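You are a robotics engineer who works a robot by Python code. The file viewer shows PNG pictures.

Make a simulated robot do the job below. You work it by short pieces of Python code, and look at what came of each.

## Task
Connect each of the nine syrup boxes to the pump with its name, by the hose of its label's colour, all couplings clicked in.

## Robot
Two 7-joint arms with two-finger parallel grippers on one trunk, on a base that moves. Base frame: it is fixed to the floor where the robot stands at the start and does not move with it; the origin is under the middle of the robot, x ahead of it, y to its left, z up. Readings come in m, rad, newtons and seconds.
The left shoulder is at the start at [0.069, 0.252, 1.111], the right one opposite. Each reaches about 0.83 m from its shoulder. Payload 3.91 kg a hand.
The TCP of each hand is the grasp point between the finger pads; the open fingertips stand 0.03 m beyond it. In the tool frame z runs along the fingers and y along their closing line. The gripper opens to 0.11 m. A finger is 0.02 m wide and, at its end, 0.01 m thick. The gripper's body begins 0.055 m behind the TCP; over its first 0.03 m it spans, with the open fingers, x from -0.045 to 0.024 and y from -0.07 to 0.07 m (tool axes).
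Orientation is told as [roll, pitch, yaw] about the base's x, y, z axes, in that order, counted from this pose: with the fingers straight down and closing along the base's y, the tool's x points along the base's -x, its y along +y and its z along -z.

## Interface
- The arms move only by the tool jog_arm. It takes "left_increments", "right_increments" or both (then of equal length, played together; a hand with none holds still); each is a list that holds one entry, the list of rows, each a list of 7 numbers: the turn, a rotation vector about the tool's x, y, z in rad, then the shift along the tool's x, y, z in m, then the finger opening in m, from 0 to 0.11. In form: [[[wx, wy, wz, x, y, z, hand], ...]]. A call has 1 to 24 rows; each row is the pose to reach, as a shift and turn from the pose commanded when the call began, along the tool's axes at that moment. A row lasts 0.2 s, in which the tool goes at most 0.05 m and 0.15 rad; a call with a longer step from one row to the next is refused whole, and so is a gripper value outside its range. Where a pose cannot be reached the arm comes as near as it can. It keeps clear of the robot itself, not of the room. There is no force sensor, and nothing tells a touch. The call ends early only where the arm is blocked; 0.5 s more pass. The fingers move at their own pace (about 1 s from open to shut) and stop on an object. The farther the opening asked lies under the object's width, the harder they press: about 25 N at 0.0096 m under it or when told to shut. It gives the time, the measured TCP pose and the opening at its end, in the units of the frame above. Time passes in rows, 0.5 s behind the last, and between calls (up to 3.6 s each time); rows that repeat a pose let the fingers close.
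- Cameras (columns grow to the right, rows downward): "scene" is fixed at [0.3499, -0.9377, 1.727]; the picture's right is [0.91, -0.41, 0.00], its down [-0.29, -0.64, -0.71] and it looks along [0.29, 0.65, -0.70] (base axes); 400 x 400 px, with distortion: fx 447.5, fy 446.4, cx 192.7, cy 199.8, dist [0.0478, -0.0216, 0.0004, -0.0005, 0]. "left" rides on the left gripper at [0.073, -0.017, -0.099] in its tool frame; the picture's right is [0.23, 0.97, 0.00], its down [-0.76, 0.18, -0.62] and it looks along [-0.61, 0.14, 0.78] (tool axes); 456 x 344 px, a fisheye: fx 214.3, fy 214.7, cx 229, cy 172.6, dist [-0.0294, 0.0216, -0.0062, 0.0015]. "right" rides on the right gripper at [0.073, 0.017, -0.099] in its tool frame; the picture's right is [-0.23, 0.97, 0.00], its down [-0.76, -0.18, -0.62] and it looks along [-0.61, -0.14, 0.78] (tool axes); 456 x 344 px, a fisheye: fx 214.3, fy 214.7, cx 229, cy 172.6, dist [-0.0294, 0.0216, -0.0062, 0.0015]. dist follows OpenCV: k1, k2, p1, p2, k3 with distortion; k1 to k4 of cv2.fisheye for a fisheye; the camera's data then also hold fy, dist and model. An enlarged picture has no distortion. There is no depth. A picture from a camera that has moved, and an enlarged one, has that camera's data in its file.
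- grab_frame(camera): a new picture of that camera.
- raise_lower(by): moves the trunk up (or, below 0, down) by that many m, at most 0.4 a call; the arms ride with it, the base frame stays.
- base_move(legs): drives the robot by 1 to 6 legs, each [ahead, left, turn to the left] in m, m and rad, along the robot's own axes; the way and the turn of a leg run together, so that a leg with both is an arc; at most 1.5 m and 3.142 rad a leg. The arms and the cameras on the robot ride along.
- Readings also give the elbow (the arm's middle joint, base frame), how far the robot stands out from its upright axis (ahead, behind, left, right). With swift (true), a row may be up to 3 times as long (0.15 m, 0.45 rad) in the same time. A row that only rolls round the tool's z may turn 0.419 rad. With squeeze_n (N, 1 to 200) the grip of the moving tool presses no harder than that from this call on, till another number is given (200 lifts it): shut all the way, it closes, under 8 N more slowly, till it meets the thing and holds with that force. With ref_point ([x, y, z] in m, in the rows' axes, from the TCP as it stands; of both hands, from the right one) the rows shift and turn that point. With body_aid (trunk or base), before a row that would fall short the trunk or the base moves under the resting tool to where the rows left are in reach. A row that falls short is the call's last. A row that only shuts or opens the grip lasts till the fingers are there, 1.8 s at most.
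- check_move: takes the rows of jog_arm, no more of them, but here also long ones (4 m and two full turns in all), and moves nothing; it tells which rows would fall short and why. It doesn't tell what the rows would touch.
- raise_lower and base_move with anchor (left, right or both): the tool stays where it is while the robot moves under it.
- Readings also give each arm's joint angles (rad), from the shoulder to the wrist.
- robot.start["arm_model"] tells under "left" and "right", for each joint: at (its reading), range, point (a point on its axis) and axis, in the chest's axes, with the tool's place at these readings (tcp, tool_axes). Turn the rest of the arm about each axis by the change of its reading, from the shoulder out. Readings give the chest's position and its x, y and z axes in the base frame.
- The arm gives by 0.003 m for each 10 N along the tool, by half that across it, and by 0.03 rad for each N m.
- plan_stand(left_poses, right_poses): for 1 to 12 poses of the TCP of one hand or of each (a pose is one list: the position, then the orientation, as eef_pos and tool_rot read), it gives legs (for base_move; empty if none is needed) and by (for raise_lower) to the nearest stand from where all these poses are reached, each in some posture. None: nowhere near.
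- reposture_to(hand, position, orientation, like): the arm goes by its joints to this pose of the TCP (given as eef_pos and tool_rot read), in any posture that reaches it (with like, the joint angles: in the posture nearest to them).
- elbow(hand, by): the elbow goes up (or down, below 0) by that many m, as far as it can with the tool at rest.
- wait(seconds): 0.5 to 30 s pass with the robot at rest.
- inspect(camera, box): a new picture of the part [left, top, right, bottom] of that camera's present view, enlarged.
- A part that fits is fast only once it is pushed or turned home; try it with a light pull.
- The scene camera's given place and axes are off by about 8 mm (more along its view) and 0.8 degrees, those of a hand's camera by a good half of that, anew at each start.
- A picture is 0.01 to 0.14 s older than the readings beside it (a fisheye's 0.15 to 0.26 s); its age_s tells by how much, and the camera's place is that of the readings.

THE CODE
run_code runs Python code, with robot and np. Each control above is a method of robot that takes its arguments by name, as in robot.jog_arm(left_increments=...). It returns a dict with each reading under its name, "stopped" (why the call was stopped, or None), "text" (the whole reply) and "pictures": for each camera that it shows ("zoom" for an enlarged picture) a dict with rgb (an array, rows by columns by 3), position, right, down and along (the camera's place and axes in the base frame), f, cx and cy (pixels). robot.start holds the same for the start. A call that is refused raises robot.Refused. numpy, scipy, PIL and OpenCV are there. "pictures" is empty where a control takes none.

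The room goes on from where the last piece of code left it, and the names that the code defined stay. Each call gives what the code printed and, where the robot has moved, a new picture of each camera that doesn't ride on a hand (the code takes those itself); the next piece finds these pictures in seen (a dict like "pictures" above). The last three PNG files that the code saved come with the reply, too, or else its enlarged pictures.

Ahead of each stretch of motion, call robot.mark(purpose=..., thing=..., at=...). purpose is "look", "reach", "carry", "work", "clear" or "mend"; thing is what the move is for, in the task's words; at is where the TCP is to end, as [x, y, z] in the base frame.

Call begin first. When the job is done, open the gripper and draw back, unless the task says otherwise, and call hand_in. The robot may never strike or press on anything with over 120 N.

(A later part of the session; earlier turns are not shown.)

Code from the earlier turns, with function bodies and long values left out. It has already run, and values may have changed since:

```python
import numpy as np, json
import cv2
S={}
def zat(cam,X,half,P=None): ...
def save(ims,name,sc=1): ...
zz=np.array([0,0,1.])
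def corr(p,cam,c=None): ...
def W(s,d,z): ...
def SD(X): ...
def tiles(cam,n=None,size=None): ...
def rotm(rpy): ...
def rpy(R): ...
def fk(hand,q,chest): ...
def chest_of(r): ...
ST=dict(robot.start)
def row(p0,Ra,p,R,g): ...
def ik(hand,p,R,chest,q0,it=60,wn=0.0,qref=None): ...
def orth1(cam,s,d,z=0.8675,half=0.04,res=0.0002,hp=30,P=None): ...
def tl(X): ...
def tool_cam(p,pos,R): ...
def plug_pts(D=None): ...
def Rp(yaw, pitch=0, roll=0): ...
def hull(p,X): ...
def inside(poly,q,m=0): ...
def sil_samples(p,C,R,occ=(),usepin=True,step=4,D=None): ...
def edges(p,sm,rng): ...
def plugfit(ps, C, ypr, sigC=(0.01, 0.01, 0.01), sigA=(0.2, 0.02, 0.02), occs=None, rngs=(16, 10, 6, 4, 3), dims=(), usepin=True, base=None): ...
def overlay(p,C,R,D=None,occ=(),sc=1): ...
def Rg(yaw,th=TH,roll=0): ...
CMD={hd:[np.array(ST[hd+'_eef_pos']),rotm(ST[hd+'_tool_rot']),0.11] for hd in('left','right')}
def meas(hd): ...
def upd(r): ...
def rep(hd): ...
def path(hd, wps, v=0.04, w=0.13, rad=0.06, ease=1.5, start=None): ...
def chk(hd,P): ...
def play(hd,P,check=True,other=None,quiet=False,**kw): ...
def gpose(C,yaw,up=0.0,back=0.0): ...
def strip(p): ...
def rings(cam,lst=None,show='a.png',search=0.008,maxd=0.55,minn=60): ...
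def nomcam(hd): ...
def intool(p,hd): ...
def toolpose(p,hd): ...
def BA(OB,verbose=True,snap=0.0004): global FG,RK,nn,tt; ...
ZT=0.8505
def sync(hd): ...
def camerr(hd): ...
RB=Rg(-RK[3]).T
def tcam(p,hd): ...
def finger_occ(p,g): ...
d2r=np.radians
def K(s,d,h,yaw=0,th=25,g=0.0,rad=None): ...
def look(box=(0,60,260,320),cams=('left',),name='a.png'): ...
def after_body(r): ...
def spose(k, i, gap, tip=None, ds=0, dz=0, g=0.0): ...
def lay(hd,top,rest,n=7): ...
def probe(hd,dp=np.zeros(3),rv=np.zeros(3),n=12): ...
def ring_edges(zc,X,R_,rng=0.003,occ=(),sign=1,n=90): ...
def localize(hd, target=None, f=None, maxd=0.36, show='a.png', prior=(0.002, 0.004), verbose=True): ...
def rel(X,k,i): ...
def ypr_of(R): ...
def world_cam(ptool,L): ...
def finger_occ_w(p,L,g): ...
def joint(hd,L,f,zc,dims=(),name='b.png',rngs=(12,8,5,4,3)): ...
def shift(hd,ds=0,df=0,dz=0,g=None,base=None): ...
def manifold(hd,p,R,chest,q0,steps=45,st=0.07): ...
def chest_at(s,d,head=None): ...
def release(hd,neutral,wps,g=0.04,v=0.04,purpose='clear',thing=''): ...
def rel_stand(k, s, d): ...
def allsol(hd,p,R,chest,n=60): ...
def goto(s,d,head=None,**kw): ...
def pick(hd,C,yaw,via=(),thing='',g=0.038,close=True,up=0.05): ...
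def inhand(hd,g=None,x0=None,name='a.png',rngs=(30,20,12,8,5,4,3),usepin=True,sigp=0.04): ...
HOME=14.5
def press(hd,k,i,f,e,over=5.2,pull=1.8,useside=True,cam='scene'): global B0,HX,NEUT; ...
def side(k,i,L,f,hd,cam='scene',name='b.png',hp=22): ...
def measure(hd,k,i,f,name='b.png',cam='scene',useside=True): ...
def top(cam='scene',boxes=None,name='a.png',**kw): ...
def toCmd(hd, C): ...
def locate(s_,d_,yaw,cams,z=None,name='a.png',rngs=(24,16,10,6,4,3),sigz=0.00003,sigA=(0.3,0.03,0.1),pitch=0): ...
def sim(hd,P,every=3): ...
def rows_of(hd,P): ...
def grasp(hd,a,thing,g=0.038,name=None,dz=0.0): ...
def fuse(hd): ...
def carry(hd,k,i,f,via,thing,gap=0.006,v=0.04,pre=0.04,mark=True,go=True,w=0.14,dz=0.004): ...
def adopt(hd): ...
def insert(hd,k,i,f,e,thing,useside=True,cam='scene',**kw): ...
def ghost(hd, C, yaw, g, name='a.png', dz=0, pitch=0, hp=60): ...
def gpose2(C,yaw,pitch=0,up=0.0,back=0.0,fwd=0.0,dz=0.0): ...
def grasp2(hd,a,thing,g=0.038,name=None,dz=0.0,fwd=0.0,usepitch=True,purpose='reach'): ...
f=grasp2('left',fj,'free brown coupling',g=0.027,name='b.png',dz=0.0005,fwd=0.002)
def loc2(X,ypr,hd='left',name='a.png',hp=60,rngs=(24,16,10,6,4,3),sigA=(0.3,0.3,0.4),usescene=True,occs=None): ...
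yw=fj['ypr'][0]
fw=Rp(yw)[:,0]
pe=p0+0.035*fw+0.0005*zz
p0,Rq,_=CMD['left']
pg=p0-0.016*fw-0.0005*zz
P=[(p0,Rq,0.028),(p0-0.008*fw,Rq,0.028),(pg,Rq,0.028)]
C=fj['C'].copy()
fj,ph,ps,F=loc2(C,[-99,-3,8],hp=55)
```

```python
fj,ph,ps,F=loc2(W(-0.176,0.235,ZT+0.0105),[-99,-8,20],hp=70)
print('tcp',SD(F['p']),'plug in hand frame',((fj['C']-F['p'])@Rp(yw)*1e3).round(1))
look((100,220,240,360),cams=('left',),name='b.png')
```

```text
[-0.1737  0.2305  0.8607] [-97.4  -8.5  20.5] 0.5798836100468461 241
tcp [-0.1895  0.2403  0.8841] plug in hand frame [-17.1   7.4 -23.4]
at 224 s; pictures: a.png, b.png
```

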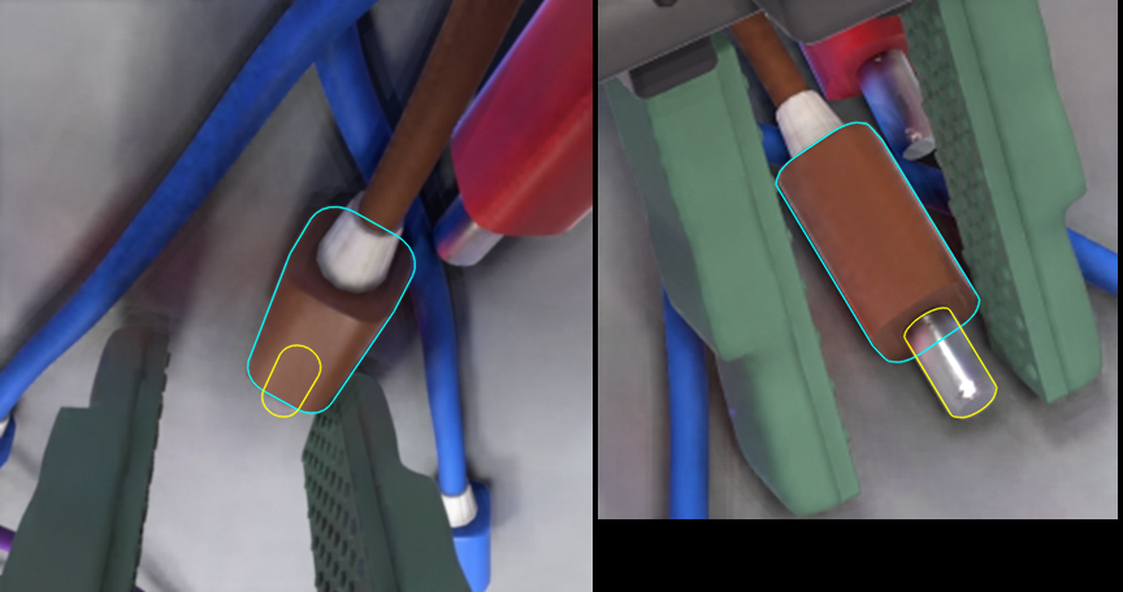

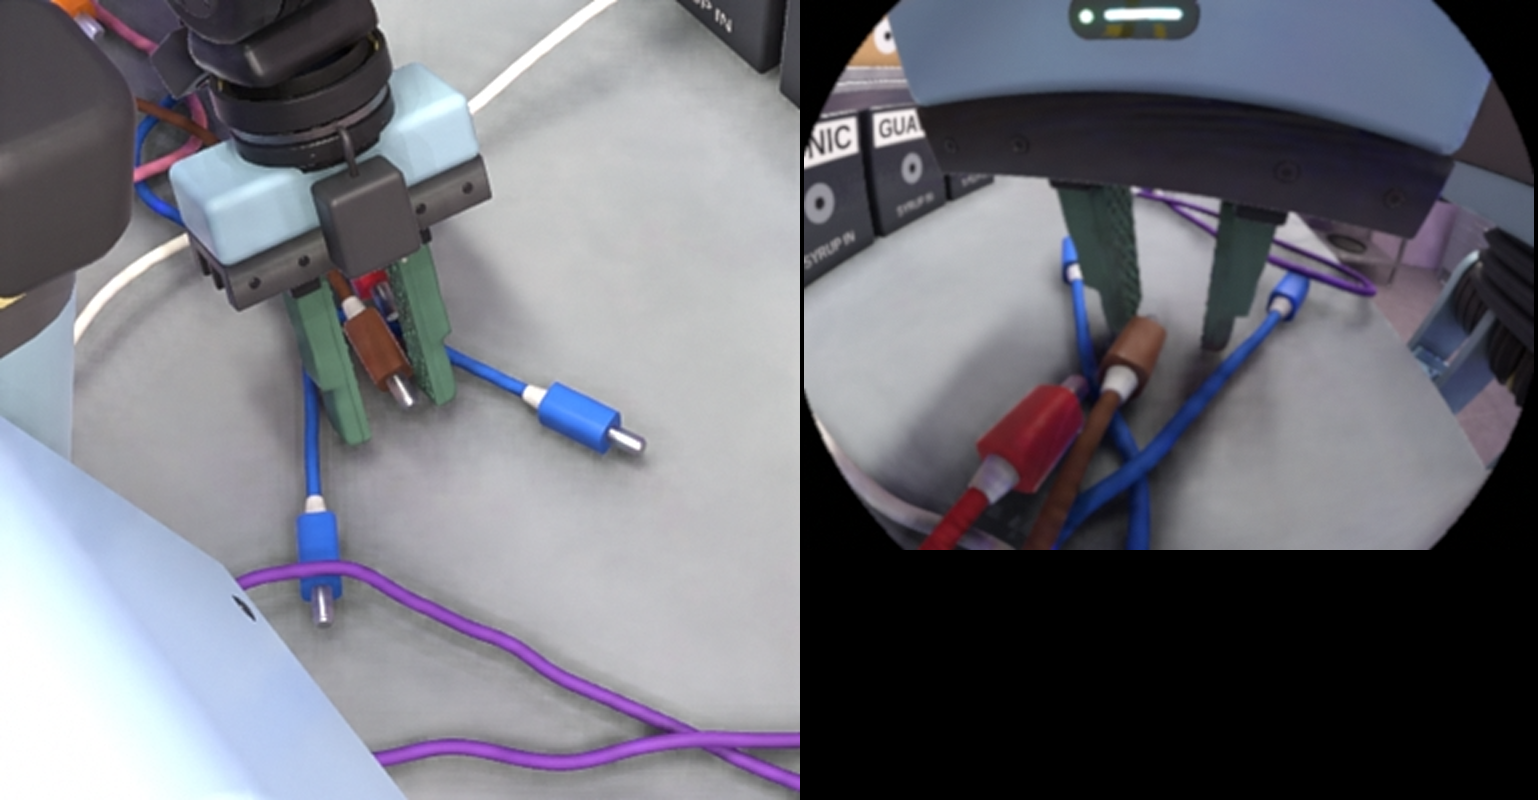

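```python
adopt('left');p0,Rq,_=CMD['left']
yw=fj['ypr'][0];Rw=Rp(yw);fw=Rw[:,0];lf=Rw[:,1]
th_=d2r(33);Rn=Rg(yw,th_)
cor=np.array([0.03*np.sin(th_)-0.01*np.cos(th_),0,-0.03*np.cos(th_)-0.01*np.sin(th_)])
Cc=fj['C']-0.011*fw;Cc[2]=ZT+0.0008
pg=Cc-Rw@cor
p1=pg+fw*((p0-pg)@fw)-0.003*fw;p1[2]=pg[2]+0.0004
print(SD(p0),SD(p1),SD(pg))
P=[(p1,Rg(yw,d2r(28)),0.028)]+path('left',[(pg,Rn,0.028)],v=0.009,ease=1.0,start=(p1,Rg(yw,d2r(28)),0.028))
robot.mark(purpose='reach',thing='free brown coupling',at=list(map(float,pg)))
r=play('left',P,check=False)
fj,ph,ps,F=loc2(W(-0.169,0.230,ZT+0.0095),[-98,-6,15],hp=60)
print('tcp',SD(F['p']),'plug in hand frame',((fj['C']-F['p'])@Rp(yw)*1e3).round(1))
```

```text
[-0.1895  0.2403  0.8841] [-0.1876  0.2323  0.8823] [-0.1549  0.2281  0.8819]
left t 225.5 sdz [-0.1522  0.2262  0.8809] err(s,fwd,z) mm [ 2.7  1.8 -1. ] rot err [ 0.001 -0.005 -0.001] grip 0.028 q [ 1.31  0.77 -1.76  2.02  1.33 -0.76 -0.49] elbow [0.228 0.301 1.136] stopped None
[-0.1678  0.231   0.8651] [-99.1  -9.4 -18.7] 0.24145874388497965 223
tcp [-0.1542  0.2268  0.8813] plug in hand frame [ 14.1  -2.4 -16.2]
at 226 s; pictures: scene, a.png
```

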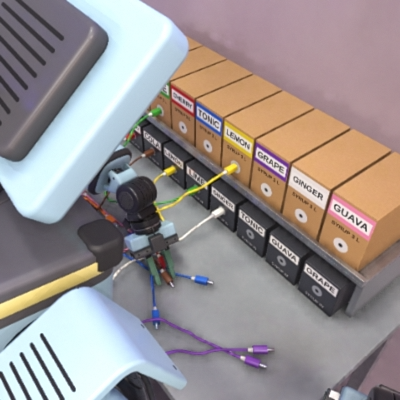

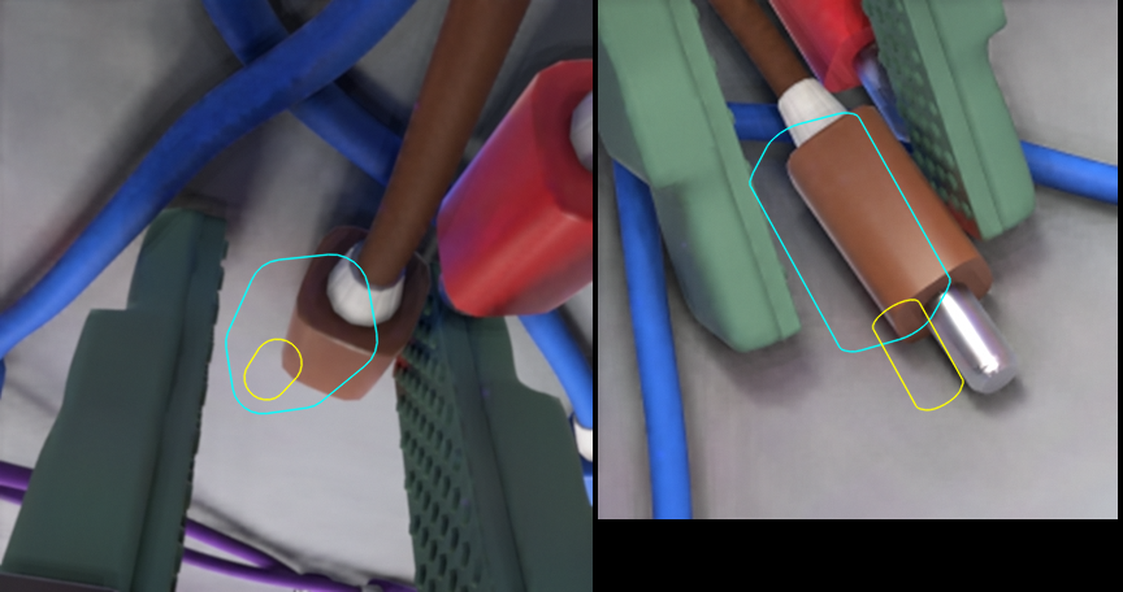

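```python
fj,ph,ps,F=loc2(W(-0.172,0.224,ZT+0.009),[-98,-4,15],hp=60)
print('tcp',SD(F['p']),'plug in hand frame',((fj['C']-F['p'])@Rp(yw)*1e3).round(1))
fr,ph,ps,F=loc2(W(-0.128,0.205,ZT+0.009),[-115,-4,15],hp=70,name='b.png')
print('red centre',((fr['C']-F['p'])@Rp(yw)*1e3).round(1),'tip',((fr['C']+fr['R'][:,0]*0.0293-F['p'])@Rp(yw)*1e3).round(1))
```

```text
[-0.1676  0.2238  0.8608] [-94.2  -9.3  14.7] 0.8873492668707341 223
tcp [-0.1542  0.2268  0.8813] plug in hand frame [ 12.9   4.7 -20.5]
[-0.1264  0.205   0.863 ] [-110.9   -3.3   34. ] 0.6981207542856099 245
red centre [-30.3  18.1 -18.3] tip [ -1.9  11.3 -20. ]
at 226 s; pictures: a.png, b.png
```

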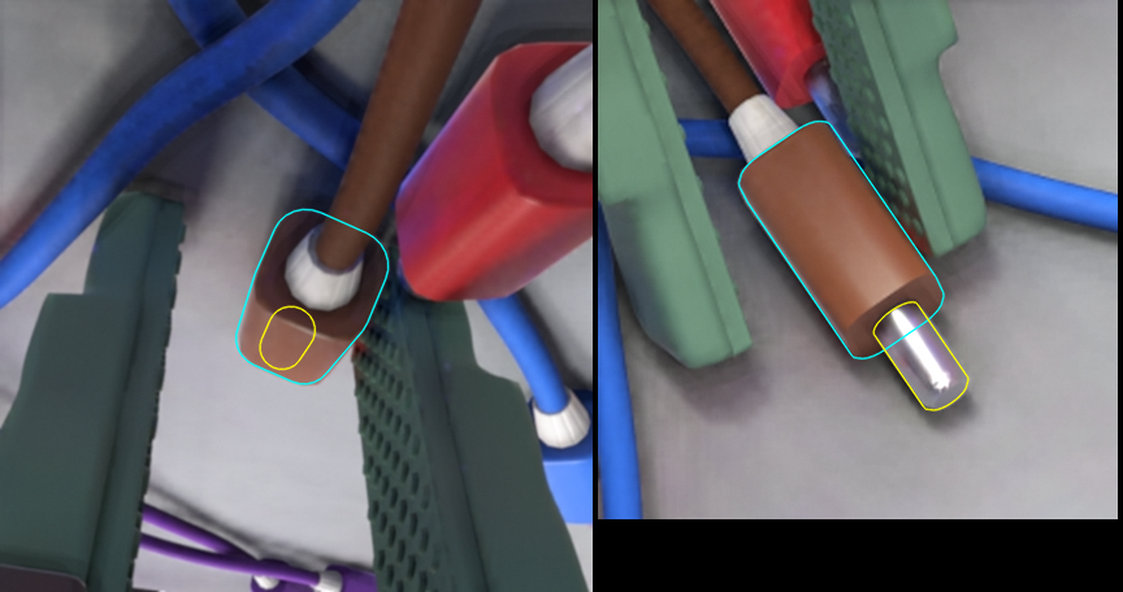

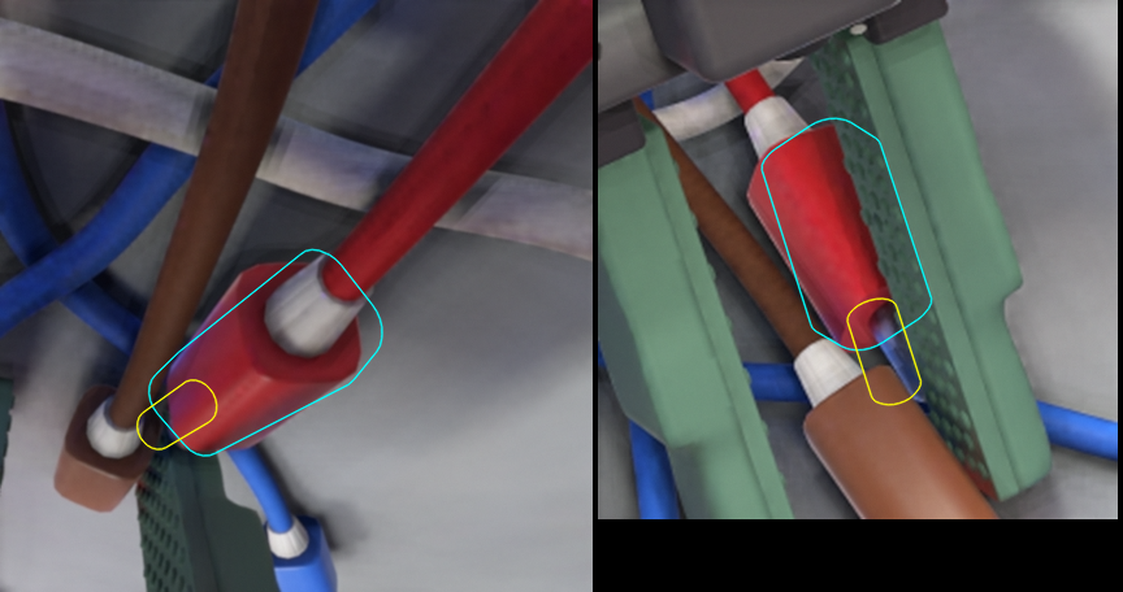

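```python
adopt('left');p0,Rq,_=CMD['left']
p1=p0+0.0015*fw+0.0003*zz
r=play('left',[(p1,Rq,0.028),(p1,Rq,0.0)],check=False)
print(ST['left_grip_width'])
if 0.0138<ST['left_grip_width']<0.0168:
    pe=p1+0.06*zz-0.012*fw
    robot.mark(purpose='carry',thing='brown coupling to COLA box',at=list(map(float,spose('b',0,0.006,f['tip'])[0])))
    r=play('left',path('left',[(pe,Rq,0.0)],v=0.025,ease=1.5),check=False)
p,_,_=CMD['left']
fj,ph,ps,F=loc2(p+Rp(yw)@np.array([0.0114,0,-0.0207]),[np.degrees(yw),-9,8],hp=45)
print('tcp',SD(F['p']),'plug in hand frame',((fj['C']-F['p'])@Rp(yw)*1e3).round(1))
```

```text
left t 226.5 sdz [-0.1554  0.2276  0.8821] err(s,fwd,z) mm [ 0.2 -0.6  0.5] rot err [ 0.003 -0.006 -0.001] grip 0.0162 q [ 1.31  0.77 -1.76  2.03  1.32 -0.76 -0.48] elbow [0.226 0.301 1.139] stopped None
0.0162
left t 227.6 sdz [-0.1441  0.225   0.9427] err(s,fwd,z) mm [-0.4  0.5  1.1] rot err [ 0.003 -0.006  0.   ] grip 0.0162 q [ 1.42  0.84 -1.71  2.14  1.43 -0.84 -0.46] elbow [0.247 0.306 1.172] stopped None
ring-localized, shift [-1.1 -2.1 -4.1]
[-0.1539  0.2275  0.9187] [-95.3 -10.1  13.4] 0.7194251668018035 256
tcp [-0.1457  0.2267  0.9375] plug in hand frame [  8.2   0.3 -18.9]
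at 228 s; pictures: scene, a.png
```

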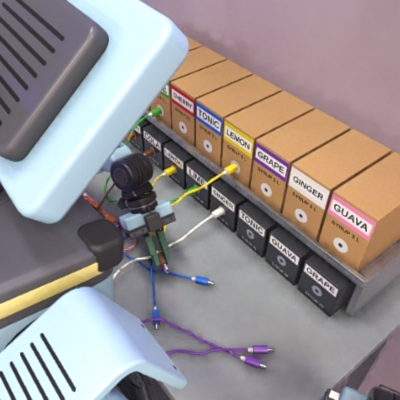

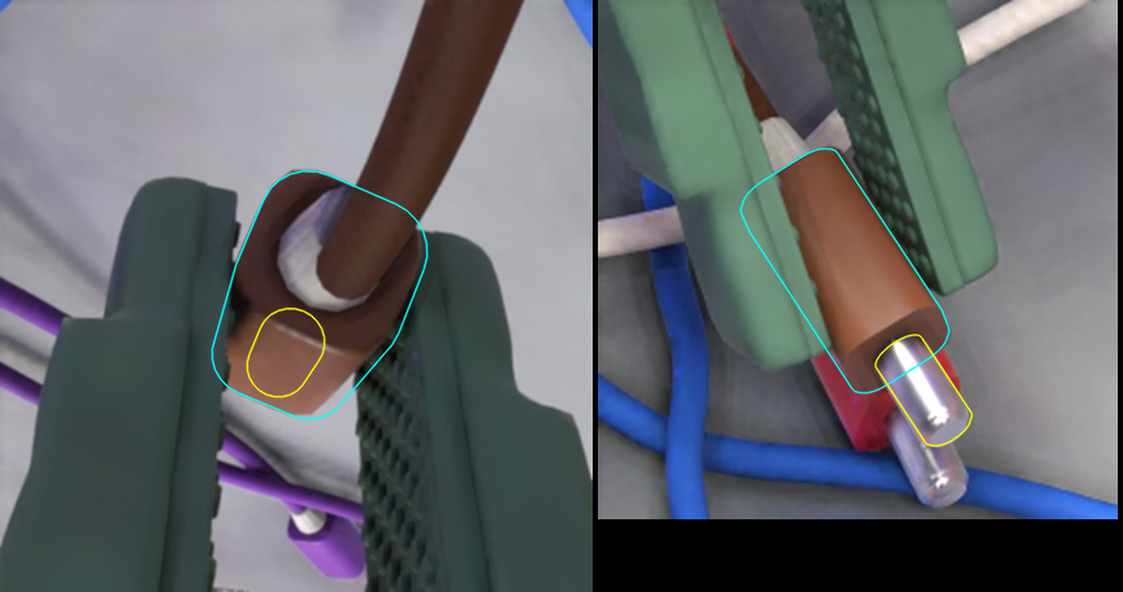

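```python
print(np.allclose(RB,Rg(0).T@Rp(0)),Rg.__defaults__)
def settilt(deg):
    global RB,TILT
    TILT=deg;Rg.__defaults__=(d2r(deg),0);RB=Rg(0).T@Rp(0)
settilt(43)
Ct=F['R'].T@(fj['C']-F['p']) if 'R' in F else None
print(F.keys(),RB.T@Ct*1e3)
res=[]
for dx in(-0.002,0,0.002):
    f=inhand('left',x0=dict(C=Ct+RB@[dx,0,0],ypr=[0,0,d2r(13)]),name='a.png',rngs=(14,10,6,4,3),usepin=False,sigp=0.02);res.append(f)
```

```text
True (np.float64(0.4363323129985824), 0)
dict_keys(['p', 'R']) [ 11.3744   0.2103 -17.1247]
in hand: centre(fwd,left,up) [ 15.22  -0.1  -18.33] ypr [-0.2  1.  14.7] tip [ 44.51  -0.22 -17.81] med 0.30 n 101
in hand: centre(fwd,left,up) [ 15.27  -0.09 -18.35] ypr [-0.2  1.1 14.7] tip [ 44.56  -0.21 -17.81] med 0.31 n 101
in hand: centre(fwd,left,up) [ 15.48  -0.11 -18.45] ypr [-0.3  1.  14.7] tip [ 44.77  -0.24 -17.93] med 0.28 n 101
at 228 s; pictures: a.png
```

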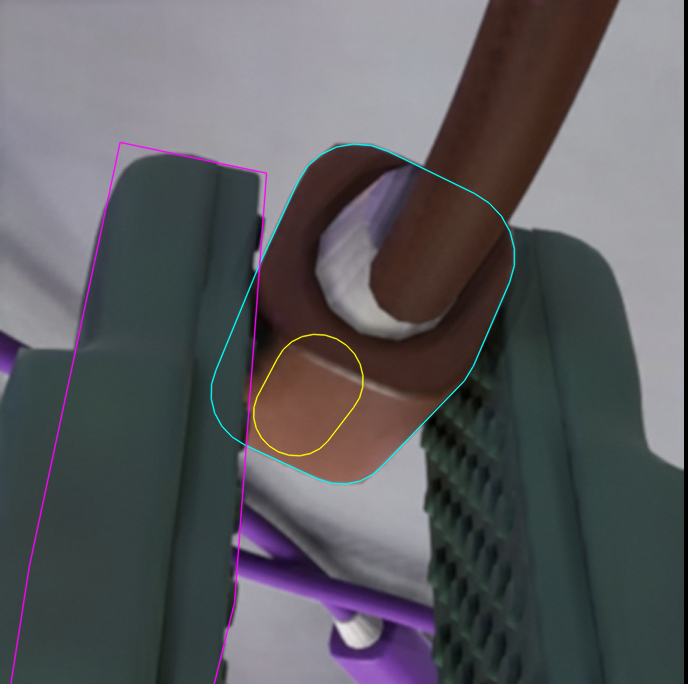

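```python
settilt(42)
f=inhand('left',x0=dict(C=res[1]['C'],ypr=[0,0,d2r(14.7)]),name=None,rngs=(14,10,6,4,3),usepin=False,sigp=0.02)
sync('left')
via=[K(-0.08,0.19,0.25,-80,33,rad=0.08),K(0.14,0.15,0.32,-35,35,rad=0.1),K(0.37,0.12,0.25,-5,41,rad=0.06)]
P=carry('left','b',0,f,via,'brown coupling to COLA box',go=False)
```

```text
in hand: centre(fwd,left,up) [ 15.07  -0.06 -18.65] ypr [-0.3  0.1 14.7] tip [ 44.37  -0.19 -18.58] med 0.26 n 103
sync left [-0.5  0.6 -0.8] [ 0.0021 -0.0051  0.0001]
23 rows
every row is in reach
0 [ 1.43  0.86 -1.7   2.15  1.44 -0.85 -0.45] 0.0 wrist [-0.04  0.21  1.11]
3 [ 1.6   1.01 -1.58  2.26  1.6  -0.96 -0.31] 0.0 wrist [0.   0.21 1.2 ]
6 [ 1.74  1.26 -1.48  2.28  1.73 -1.06 -0.18] 0.0 wrist [0.08 0.22 1.28]
9 [ 1.8   1.5  -1.44  2.22  1.73 -1.12 -0.08] 0.0 wrist [0.17 0.24 1.31]
12 [ 1.79  1.65 -1.45  2.07  1.67 -1.08 -0.05] 0.0 wrist [0.25 0.24 1.3 ]
15 [ 1.74  1.72 -1.53  1.86  1.64 -0.92 -0.1 ] 0.0 wrist [0.34 0.25 1.27]
18 [ 1.68  1.58 -1.63  1.5   1.7  -0.74 -0.18] 0.0 wrist [0.41 0.21 1.21]
21 [ 1.64  1.35 -1.65  1.16  1.83 -0.69 -0.31] 0.0 wrist [0.42 0.14 1.19]
at 228 s; pictures: scene, 1093_zoom.png
```

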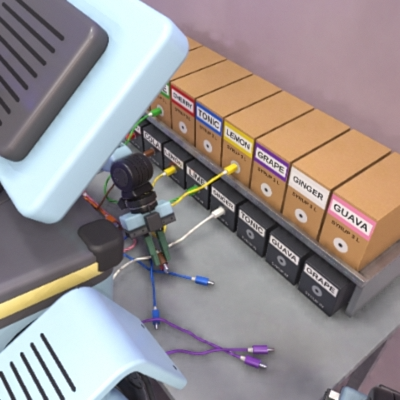

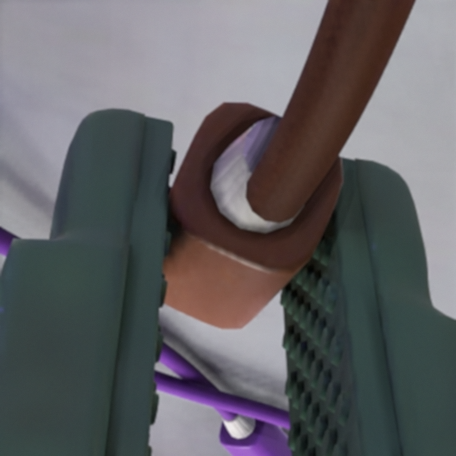

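```python
def measure2(hd,k,i,f,name='b.png'):
    S[hd]=robot.grab_frame(camera=hd)['pictures'][hd]
    f=inhand(hd,x0=f,name=None,rngs=(10,6,4,3),usepin=False,sigp=0.02)
    L=localize(hd,(k,i),f,verbose=False)
    e=rel(L['p']+L['R']@f['tip'],k,i)
    print('tip rel',e,'tcp rel',rel(L['p'],k,i),'tool ypr',ypr_of(L['R']@RB),'ex',np.round(L['ex']*1e3,1),[(d[4],d[5],len(d[3])) for d in L['dat']])
    save([f['im'],cv2.resize(S[hd]['rgb'][::-1,::-1],None,fx=2,fy=2,interpolation=cv2.INTER_CUBIC)],name)
    return f,L,e
r=carry('left','b',0,f,via,'brown coupling to COLA box',gap=0.007)
if ST['left_grip_width']>0.013: f,L,e=measure2('left','b',0,f)
top(name='a.png')
```

```text
23 rows
left t 232.5 sdz [0.4223 0.0171 1.0478] err(s,fwd,z) mm [-1.2 -0.6 -0.3] rot err [ 0.002  0.006 -0.002] grip 0.0162 q [ 1.57  1.35 -1.57  1.15  1.8  -0.71 -0.3 ] elbow [0.335 0.433 1.237] stopped None
cam-derived err (s,fwd,z) [-0.56  0.98 -0.19] [ 0.0008  0.0067 -0.0035]
in hand: centre(fwd,left,up) [ 15.03  -0.1  -18.59] ypr [-0.6  0.4 14.6] tip [ 44.33  -0.42 -18.39] med 0.36 n 103
tip rel [-0.62 -7.6  -0.72] tcp rel [ -0.05 -51.84  17.87] tool ypr [-0.24 -0.25  0.12] ex [ 0.6 -1.  -1.2 -1.8 -1.1 -0.3] [('p', 0, 38), ('b', 0, 17), ('b', 0, 11), ('b', 1, 90), ('b', 2, 74)]
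at 234 s; pictures: scene, b.png, a.png
```

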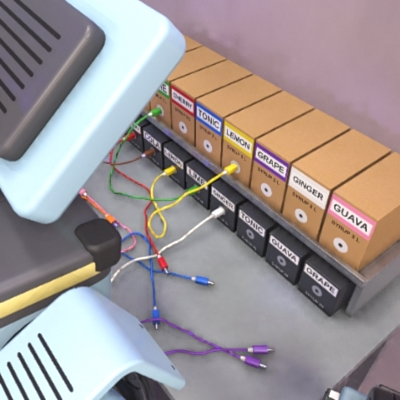

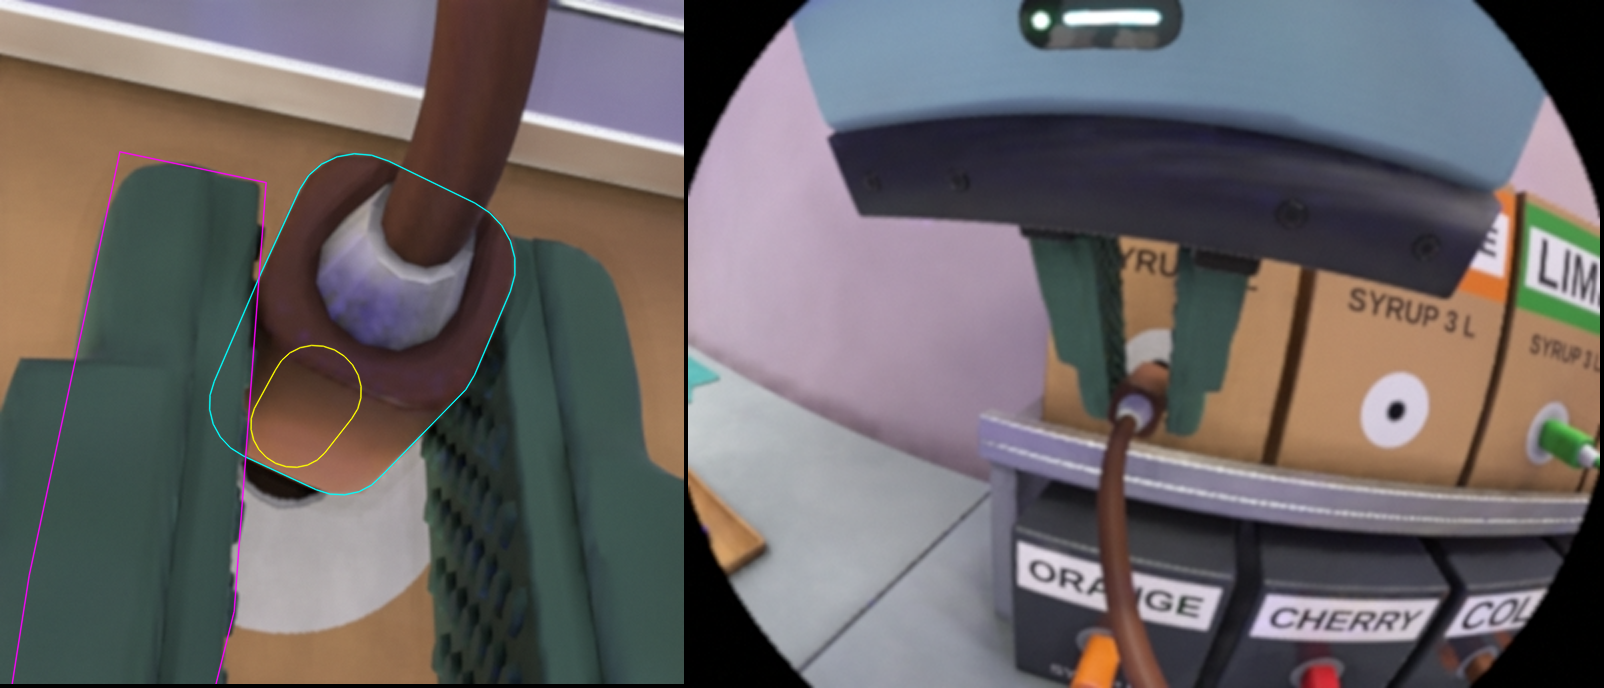

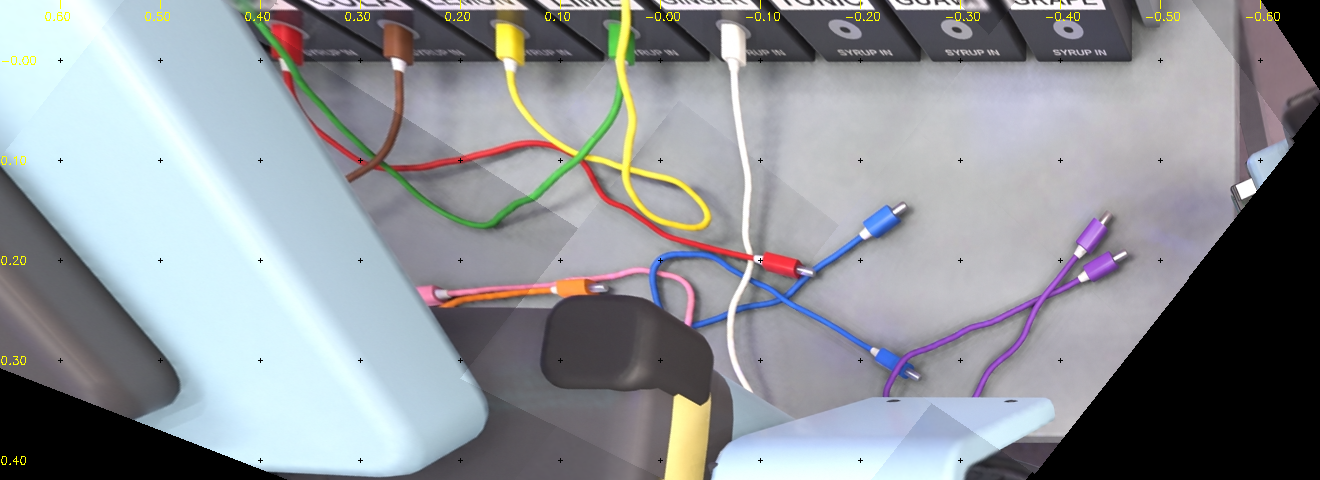

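```python
hd='left'
B0=shift(hd,-e[0],0,-e[2]+0.2);gap=-e[1]
robot.mark(purpose='work',thing='brown coupling into COLA box',at=list(map(float,shift(hd,df=gap+HOME,base=B0)[0])))
xs=[max(0,gap-3.5),gap-1,gap+2,gap+4.5,gap+6]
r=play(hd,[shift(hd,df=x,base=B0) for x in xs],check=False)
f,L,e=measure2('left','b',0,f)
```

```text
left t 235.0 sdz [0.4249 0.004  1.0501] err(s,fwd,z) mm [ 0.7 -1.1  1.1] rot err [-0.001  0.009 -0.007] grip 0.0162 q [ 1.56  1.3  -1.56  1.08  1.82 -0.73 -0.34] elbow [0.332 0.419 1.234] stopped None
in hand: centre(fwd,left,up) [ 15.12  -0.07 -18.66] ypr [-0.5  0.3 14.5] tip [ 44.42  -0.33 -18.48] med 0.34 n 103
tip rel [ 0.16  4.46 -0.12] tcp rel [  0.71 -39.83  18.66] tool ypr [-0.33 -0.38  0.11] ex [ 0.8 -0.6 -1.  -1.1 -0.5  1.9] [('p', 0, 48), ('b', 0, 15), ('b', 1, 90), ('b', 2, 74)]
at 235 s; pictures: scene, b.png
```

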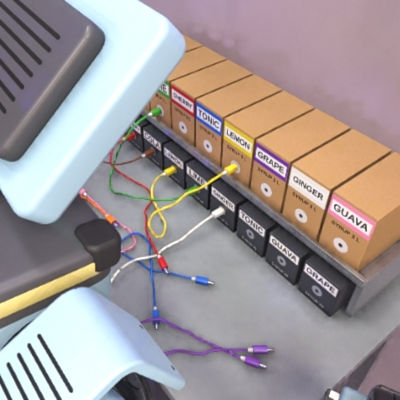

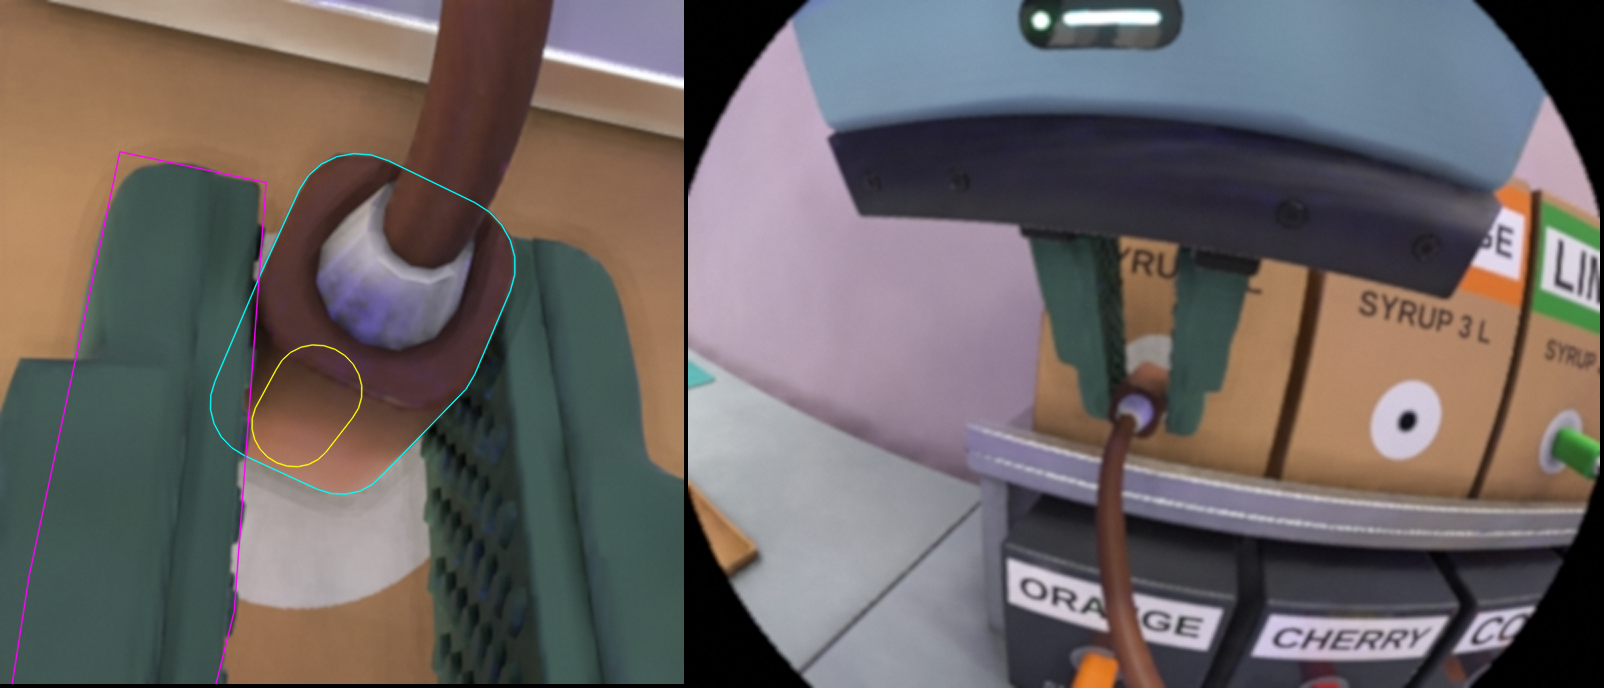

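```python
B0=shift(hd,0,0,0);HX=HOME-e[1]-0.5;over=6.2
xs=[HX-6,HX-2.5,HX+0.5,HX+over*0.7,HX+over,HX+over]
r=play(hd,[shift(hd,df=x,base=B0) for x in xs],check=False)
f,L1,e1=measure2('left','b',0,f,name='a.png')
xs=[HX+1,HX-2.2,HX-2.2]
r=play(hd,[shift(hd,df=x,base=B0) for x in xs],check=False)
f,L,e=measure2('left','b',0,f)
```

```text
left t 236.3 sdz [ 0.4235 -0.0063  1.0497] err(s,fwd,z) mm [-0.6 -6.5  0.7] rot err [-0.01   0.011 -0.002] grip 0.0162 q [ 1.63  1.26 -1.62  1.02  1.87 -0.73 -0.36] elbow [0.327 0.405 1.234] stopped None
in hand: centre(fwd,left,up) [ 15.17  -0.04 -18.66] ypr [-0.3  0.5 14.3] tip [ 44.47  -0.19 -18.43] med 0.33 n 103
tip rel [ 0.36 15.58 -0.2 ] tcp rel [  0.73 -28.66  18.76] tool ypr [-0.06 -0.69 -0.39] ex [ 1.3 -0.7 -1.2 -0.7 -0.1  1. ] [('b', 0, 15), ('b', 1, 90), ('b', 2, 74)]
left t 237.1 sdz [ 0.4233 -0.0061  1.0493] err(s,fwd,z) mm [-0.9  1.7  0.3] rot err [-0.004  0.001 -0.001] grip 0.0162 q [ 1.63  1.28 -1.62  1.05  1.86 -0.71 -0.35] elbow [0.327 0.411 1.235] stopped None
in hand: centre(fwd,left,up) [ 15.13  -0.03 -18.65] ypr [-0.3  0.5 14.2] tip [ 44.43  -0.17 -18.4 ] med 0.35 n 103
tip rel [ 0.32 15.43 -0.1 ] tcp rel [  0.48 -28.95  18.41] tool ypr [ 0.1  -0.14 -0.21] ex [ 0.4  0.6 -1.  -0.8  0.8  1.3] [('b', 0, 15), ('b', 1, 90), ('b', 2, 74)]
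at 237 s; pictures: scene, a.png, b.png
```

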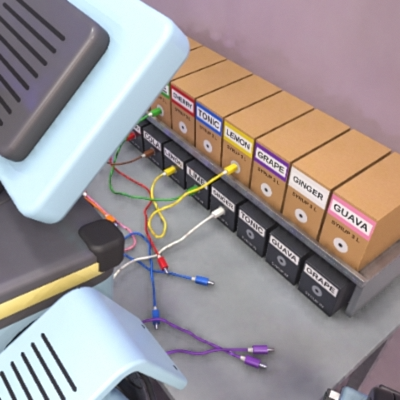

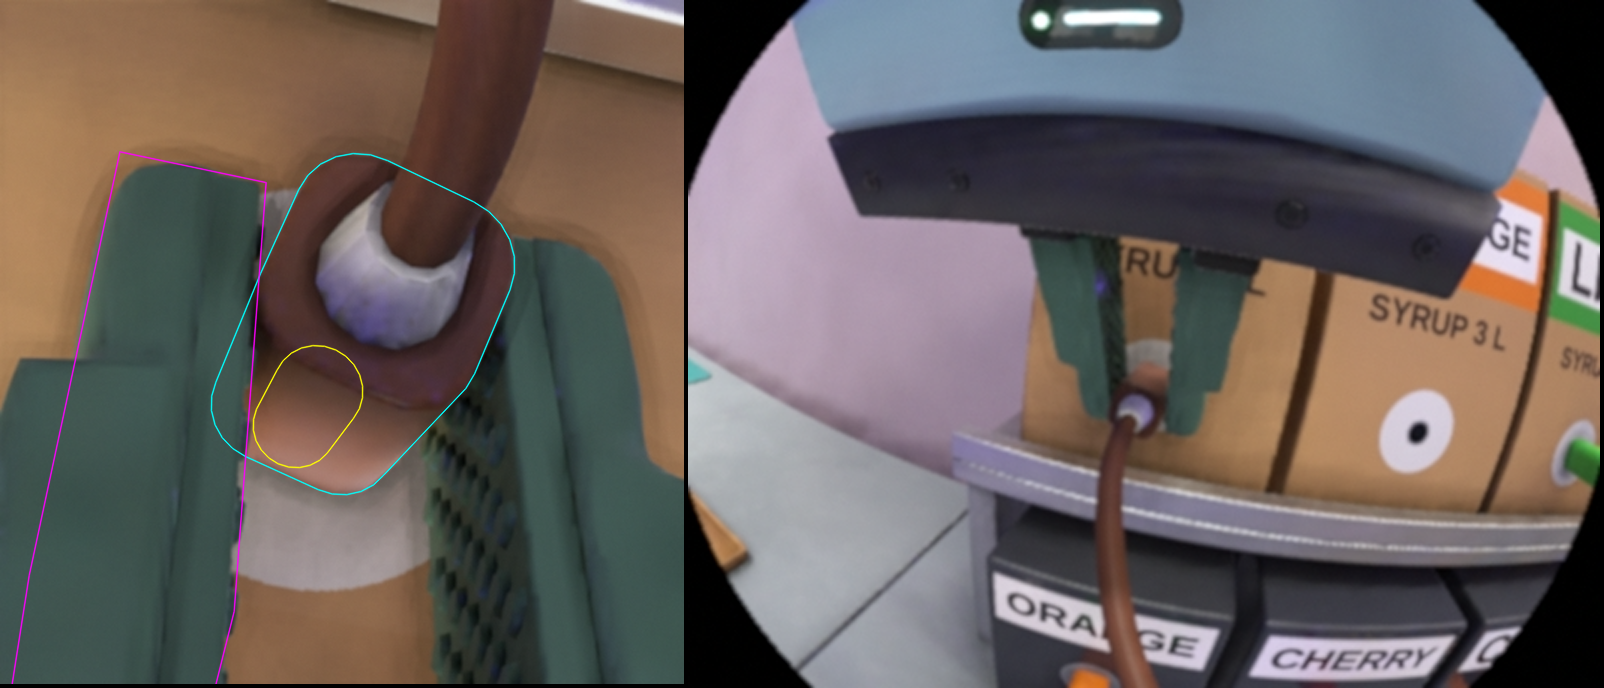

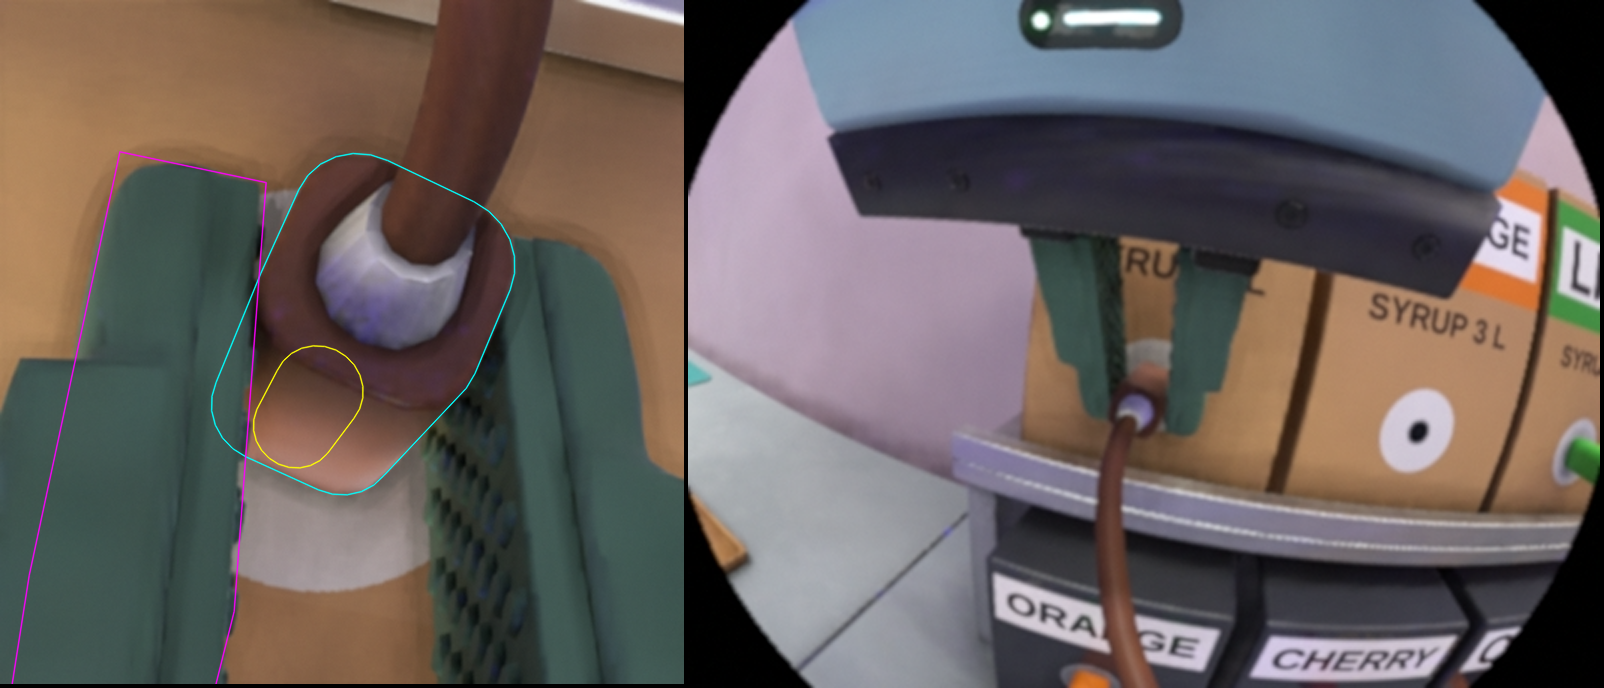

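```python
S['scene']=robot.grab_frame(camera='scene')['pictures']['scene'];cs=corr(S['scene'],'scene')
save([zat('scene',W(0.07,0.22,ZT),30,P=cs),zat('scene',W(-0.11,0.22,ZT),30,P=cs),zat('scene',W(-0.25,0.27,ZT),45,P=cs)],'a.png',sc=1.3)
ar=locate(-0.12,0.205,-103,['scene'],z=ZT+0.011,name='b.png',sigz=0.002,pitch=-3,sigA=(0.3,0.1,0.4))[0]
abl=locate(-0.222,0.158,-52,['scene'],name='c.png',sigA=(0.3,0.05,0.3))[0]
```

```text
scene plug [-0.1275  0.2079  0.8615] ypr [-102.3   -8.   -10.3] med 0.17 n 97
scene plug [-0.224   0.1632  0.8585] ypr [-54.4   0.7   9. ] med 0.14 n 109
at 237 s; pictures: a.png, b.png, c.png
```

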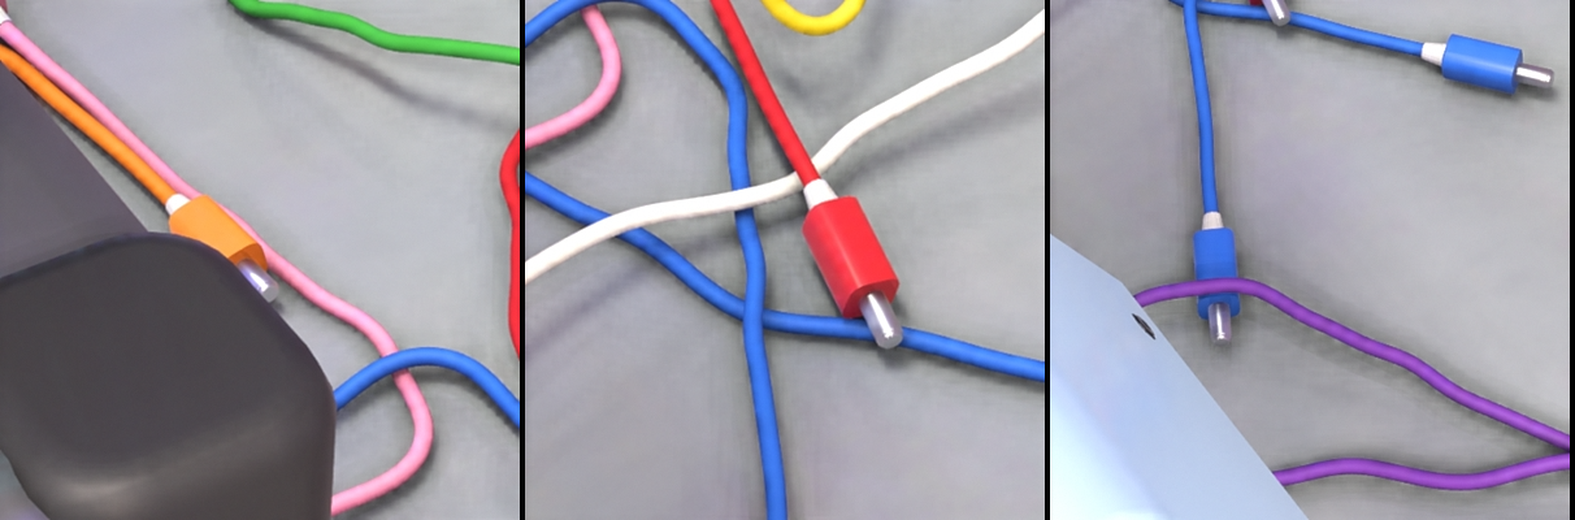

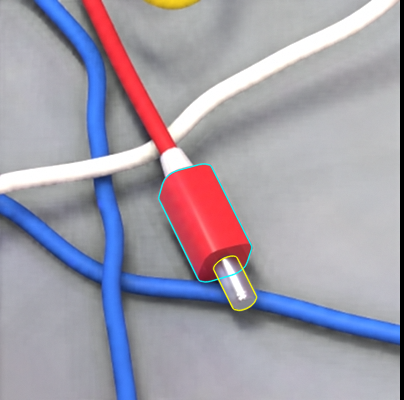

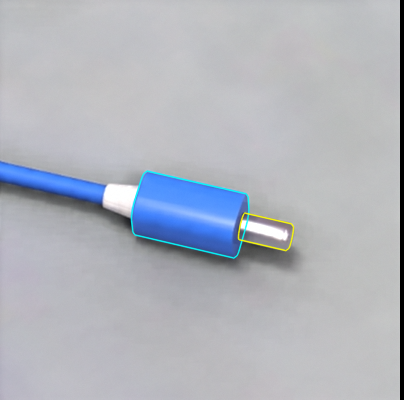

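```python
adopt('left');NEUT=shift('left',df=1.0)
pu,Ru=gpose2(ar['C'],ar['ypr'][0],d2r(-8),up=0.05,back=0.005)
wps=[K(0.39,0.10,0.275,-8,33,g=0.038,rad=0.06),K(0.03,0.155,0.275,-70,22,g=0.03,rad=0.1),(pu+0.06*zz,Ru,0.026,0.04),(pu,Ru,0.026)]
r=release('left',NEUT,wps,g=0.038,purpose='reach',thing='free red coupling')
settilt(25)
fj,ph,ps,F=loc2(ar['C'],np.degrees(ar['ypr']),hp=45,name='b.png')
def ghost2(hd,fj,g,name='a.png',hp=60,**kw):
    F=fuse(hd);C=fj['C'];p=world_cam(tcam(zat(hd,C,hp,P=corr(S[hd],hd)),hd),F);pt,R=gpose2(C,fj['ypr'][0],fj['ypr'][1],**kw);im=cv2.resize(p['rgb'],None,fx=1.7,fy=1.7,interpolation=cv2.INTER_CUBIC)
    for sy in(-1,1):
        X=pt+np.array([[x,sy*(g/2+t),z] for x,z in((0.01,0.03),(-0.01,0.03),(0.01,0.018)) for t in(0,0.011)])@R.T
        v,uv=hull(p,X);cv2.polylines(im,[((uv[v]+.5)*1.7*16).astype(np.int32)],True,(255,0,255),1,cv2.LINE_AA,4)
    save([im[::-1,::-1]],name)
ghost2('left',fj,0.026)
```

```text
ring-localized, shift [ 0.3  0.2 -0.7]
left t 242.6 sdz [-0.1126  0.2053  0.939 ] err(s,fwd,z) mm [ 1.2 -0.3  1.7] rot err [-0.001  0.005 -0.002] grip 0.0259 q [ 1.54  0.77 -1.77  2.09  1.42 -1.09 -0.47] elbow [0.225 0.282 1.198] stopped None
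ring-localized, shift [-2.1 -0.1  1. ]
[-0.1298  0.2095  0.8649] [-102.1   -7.9  -12. ] 0.44181205085343067 252
at 243 s; pictures: scene, b.png, a.png
```

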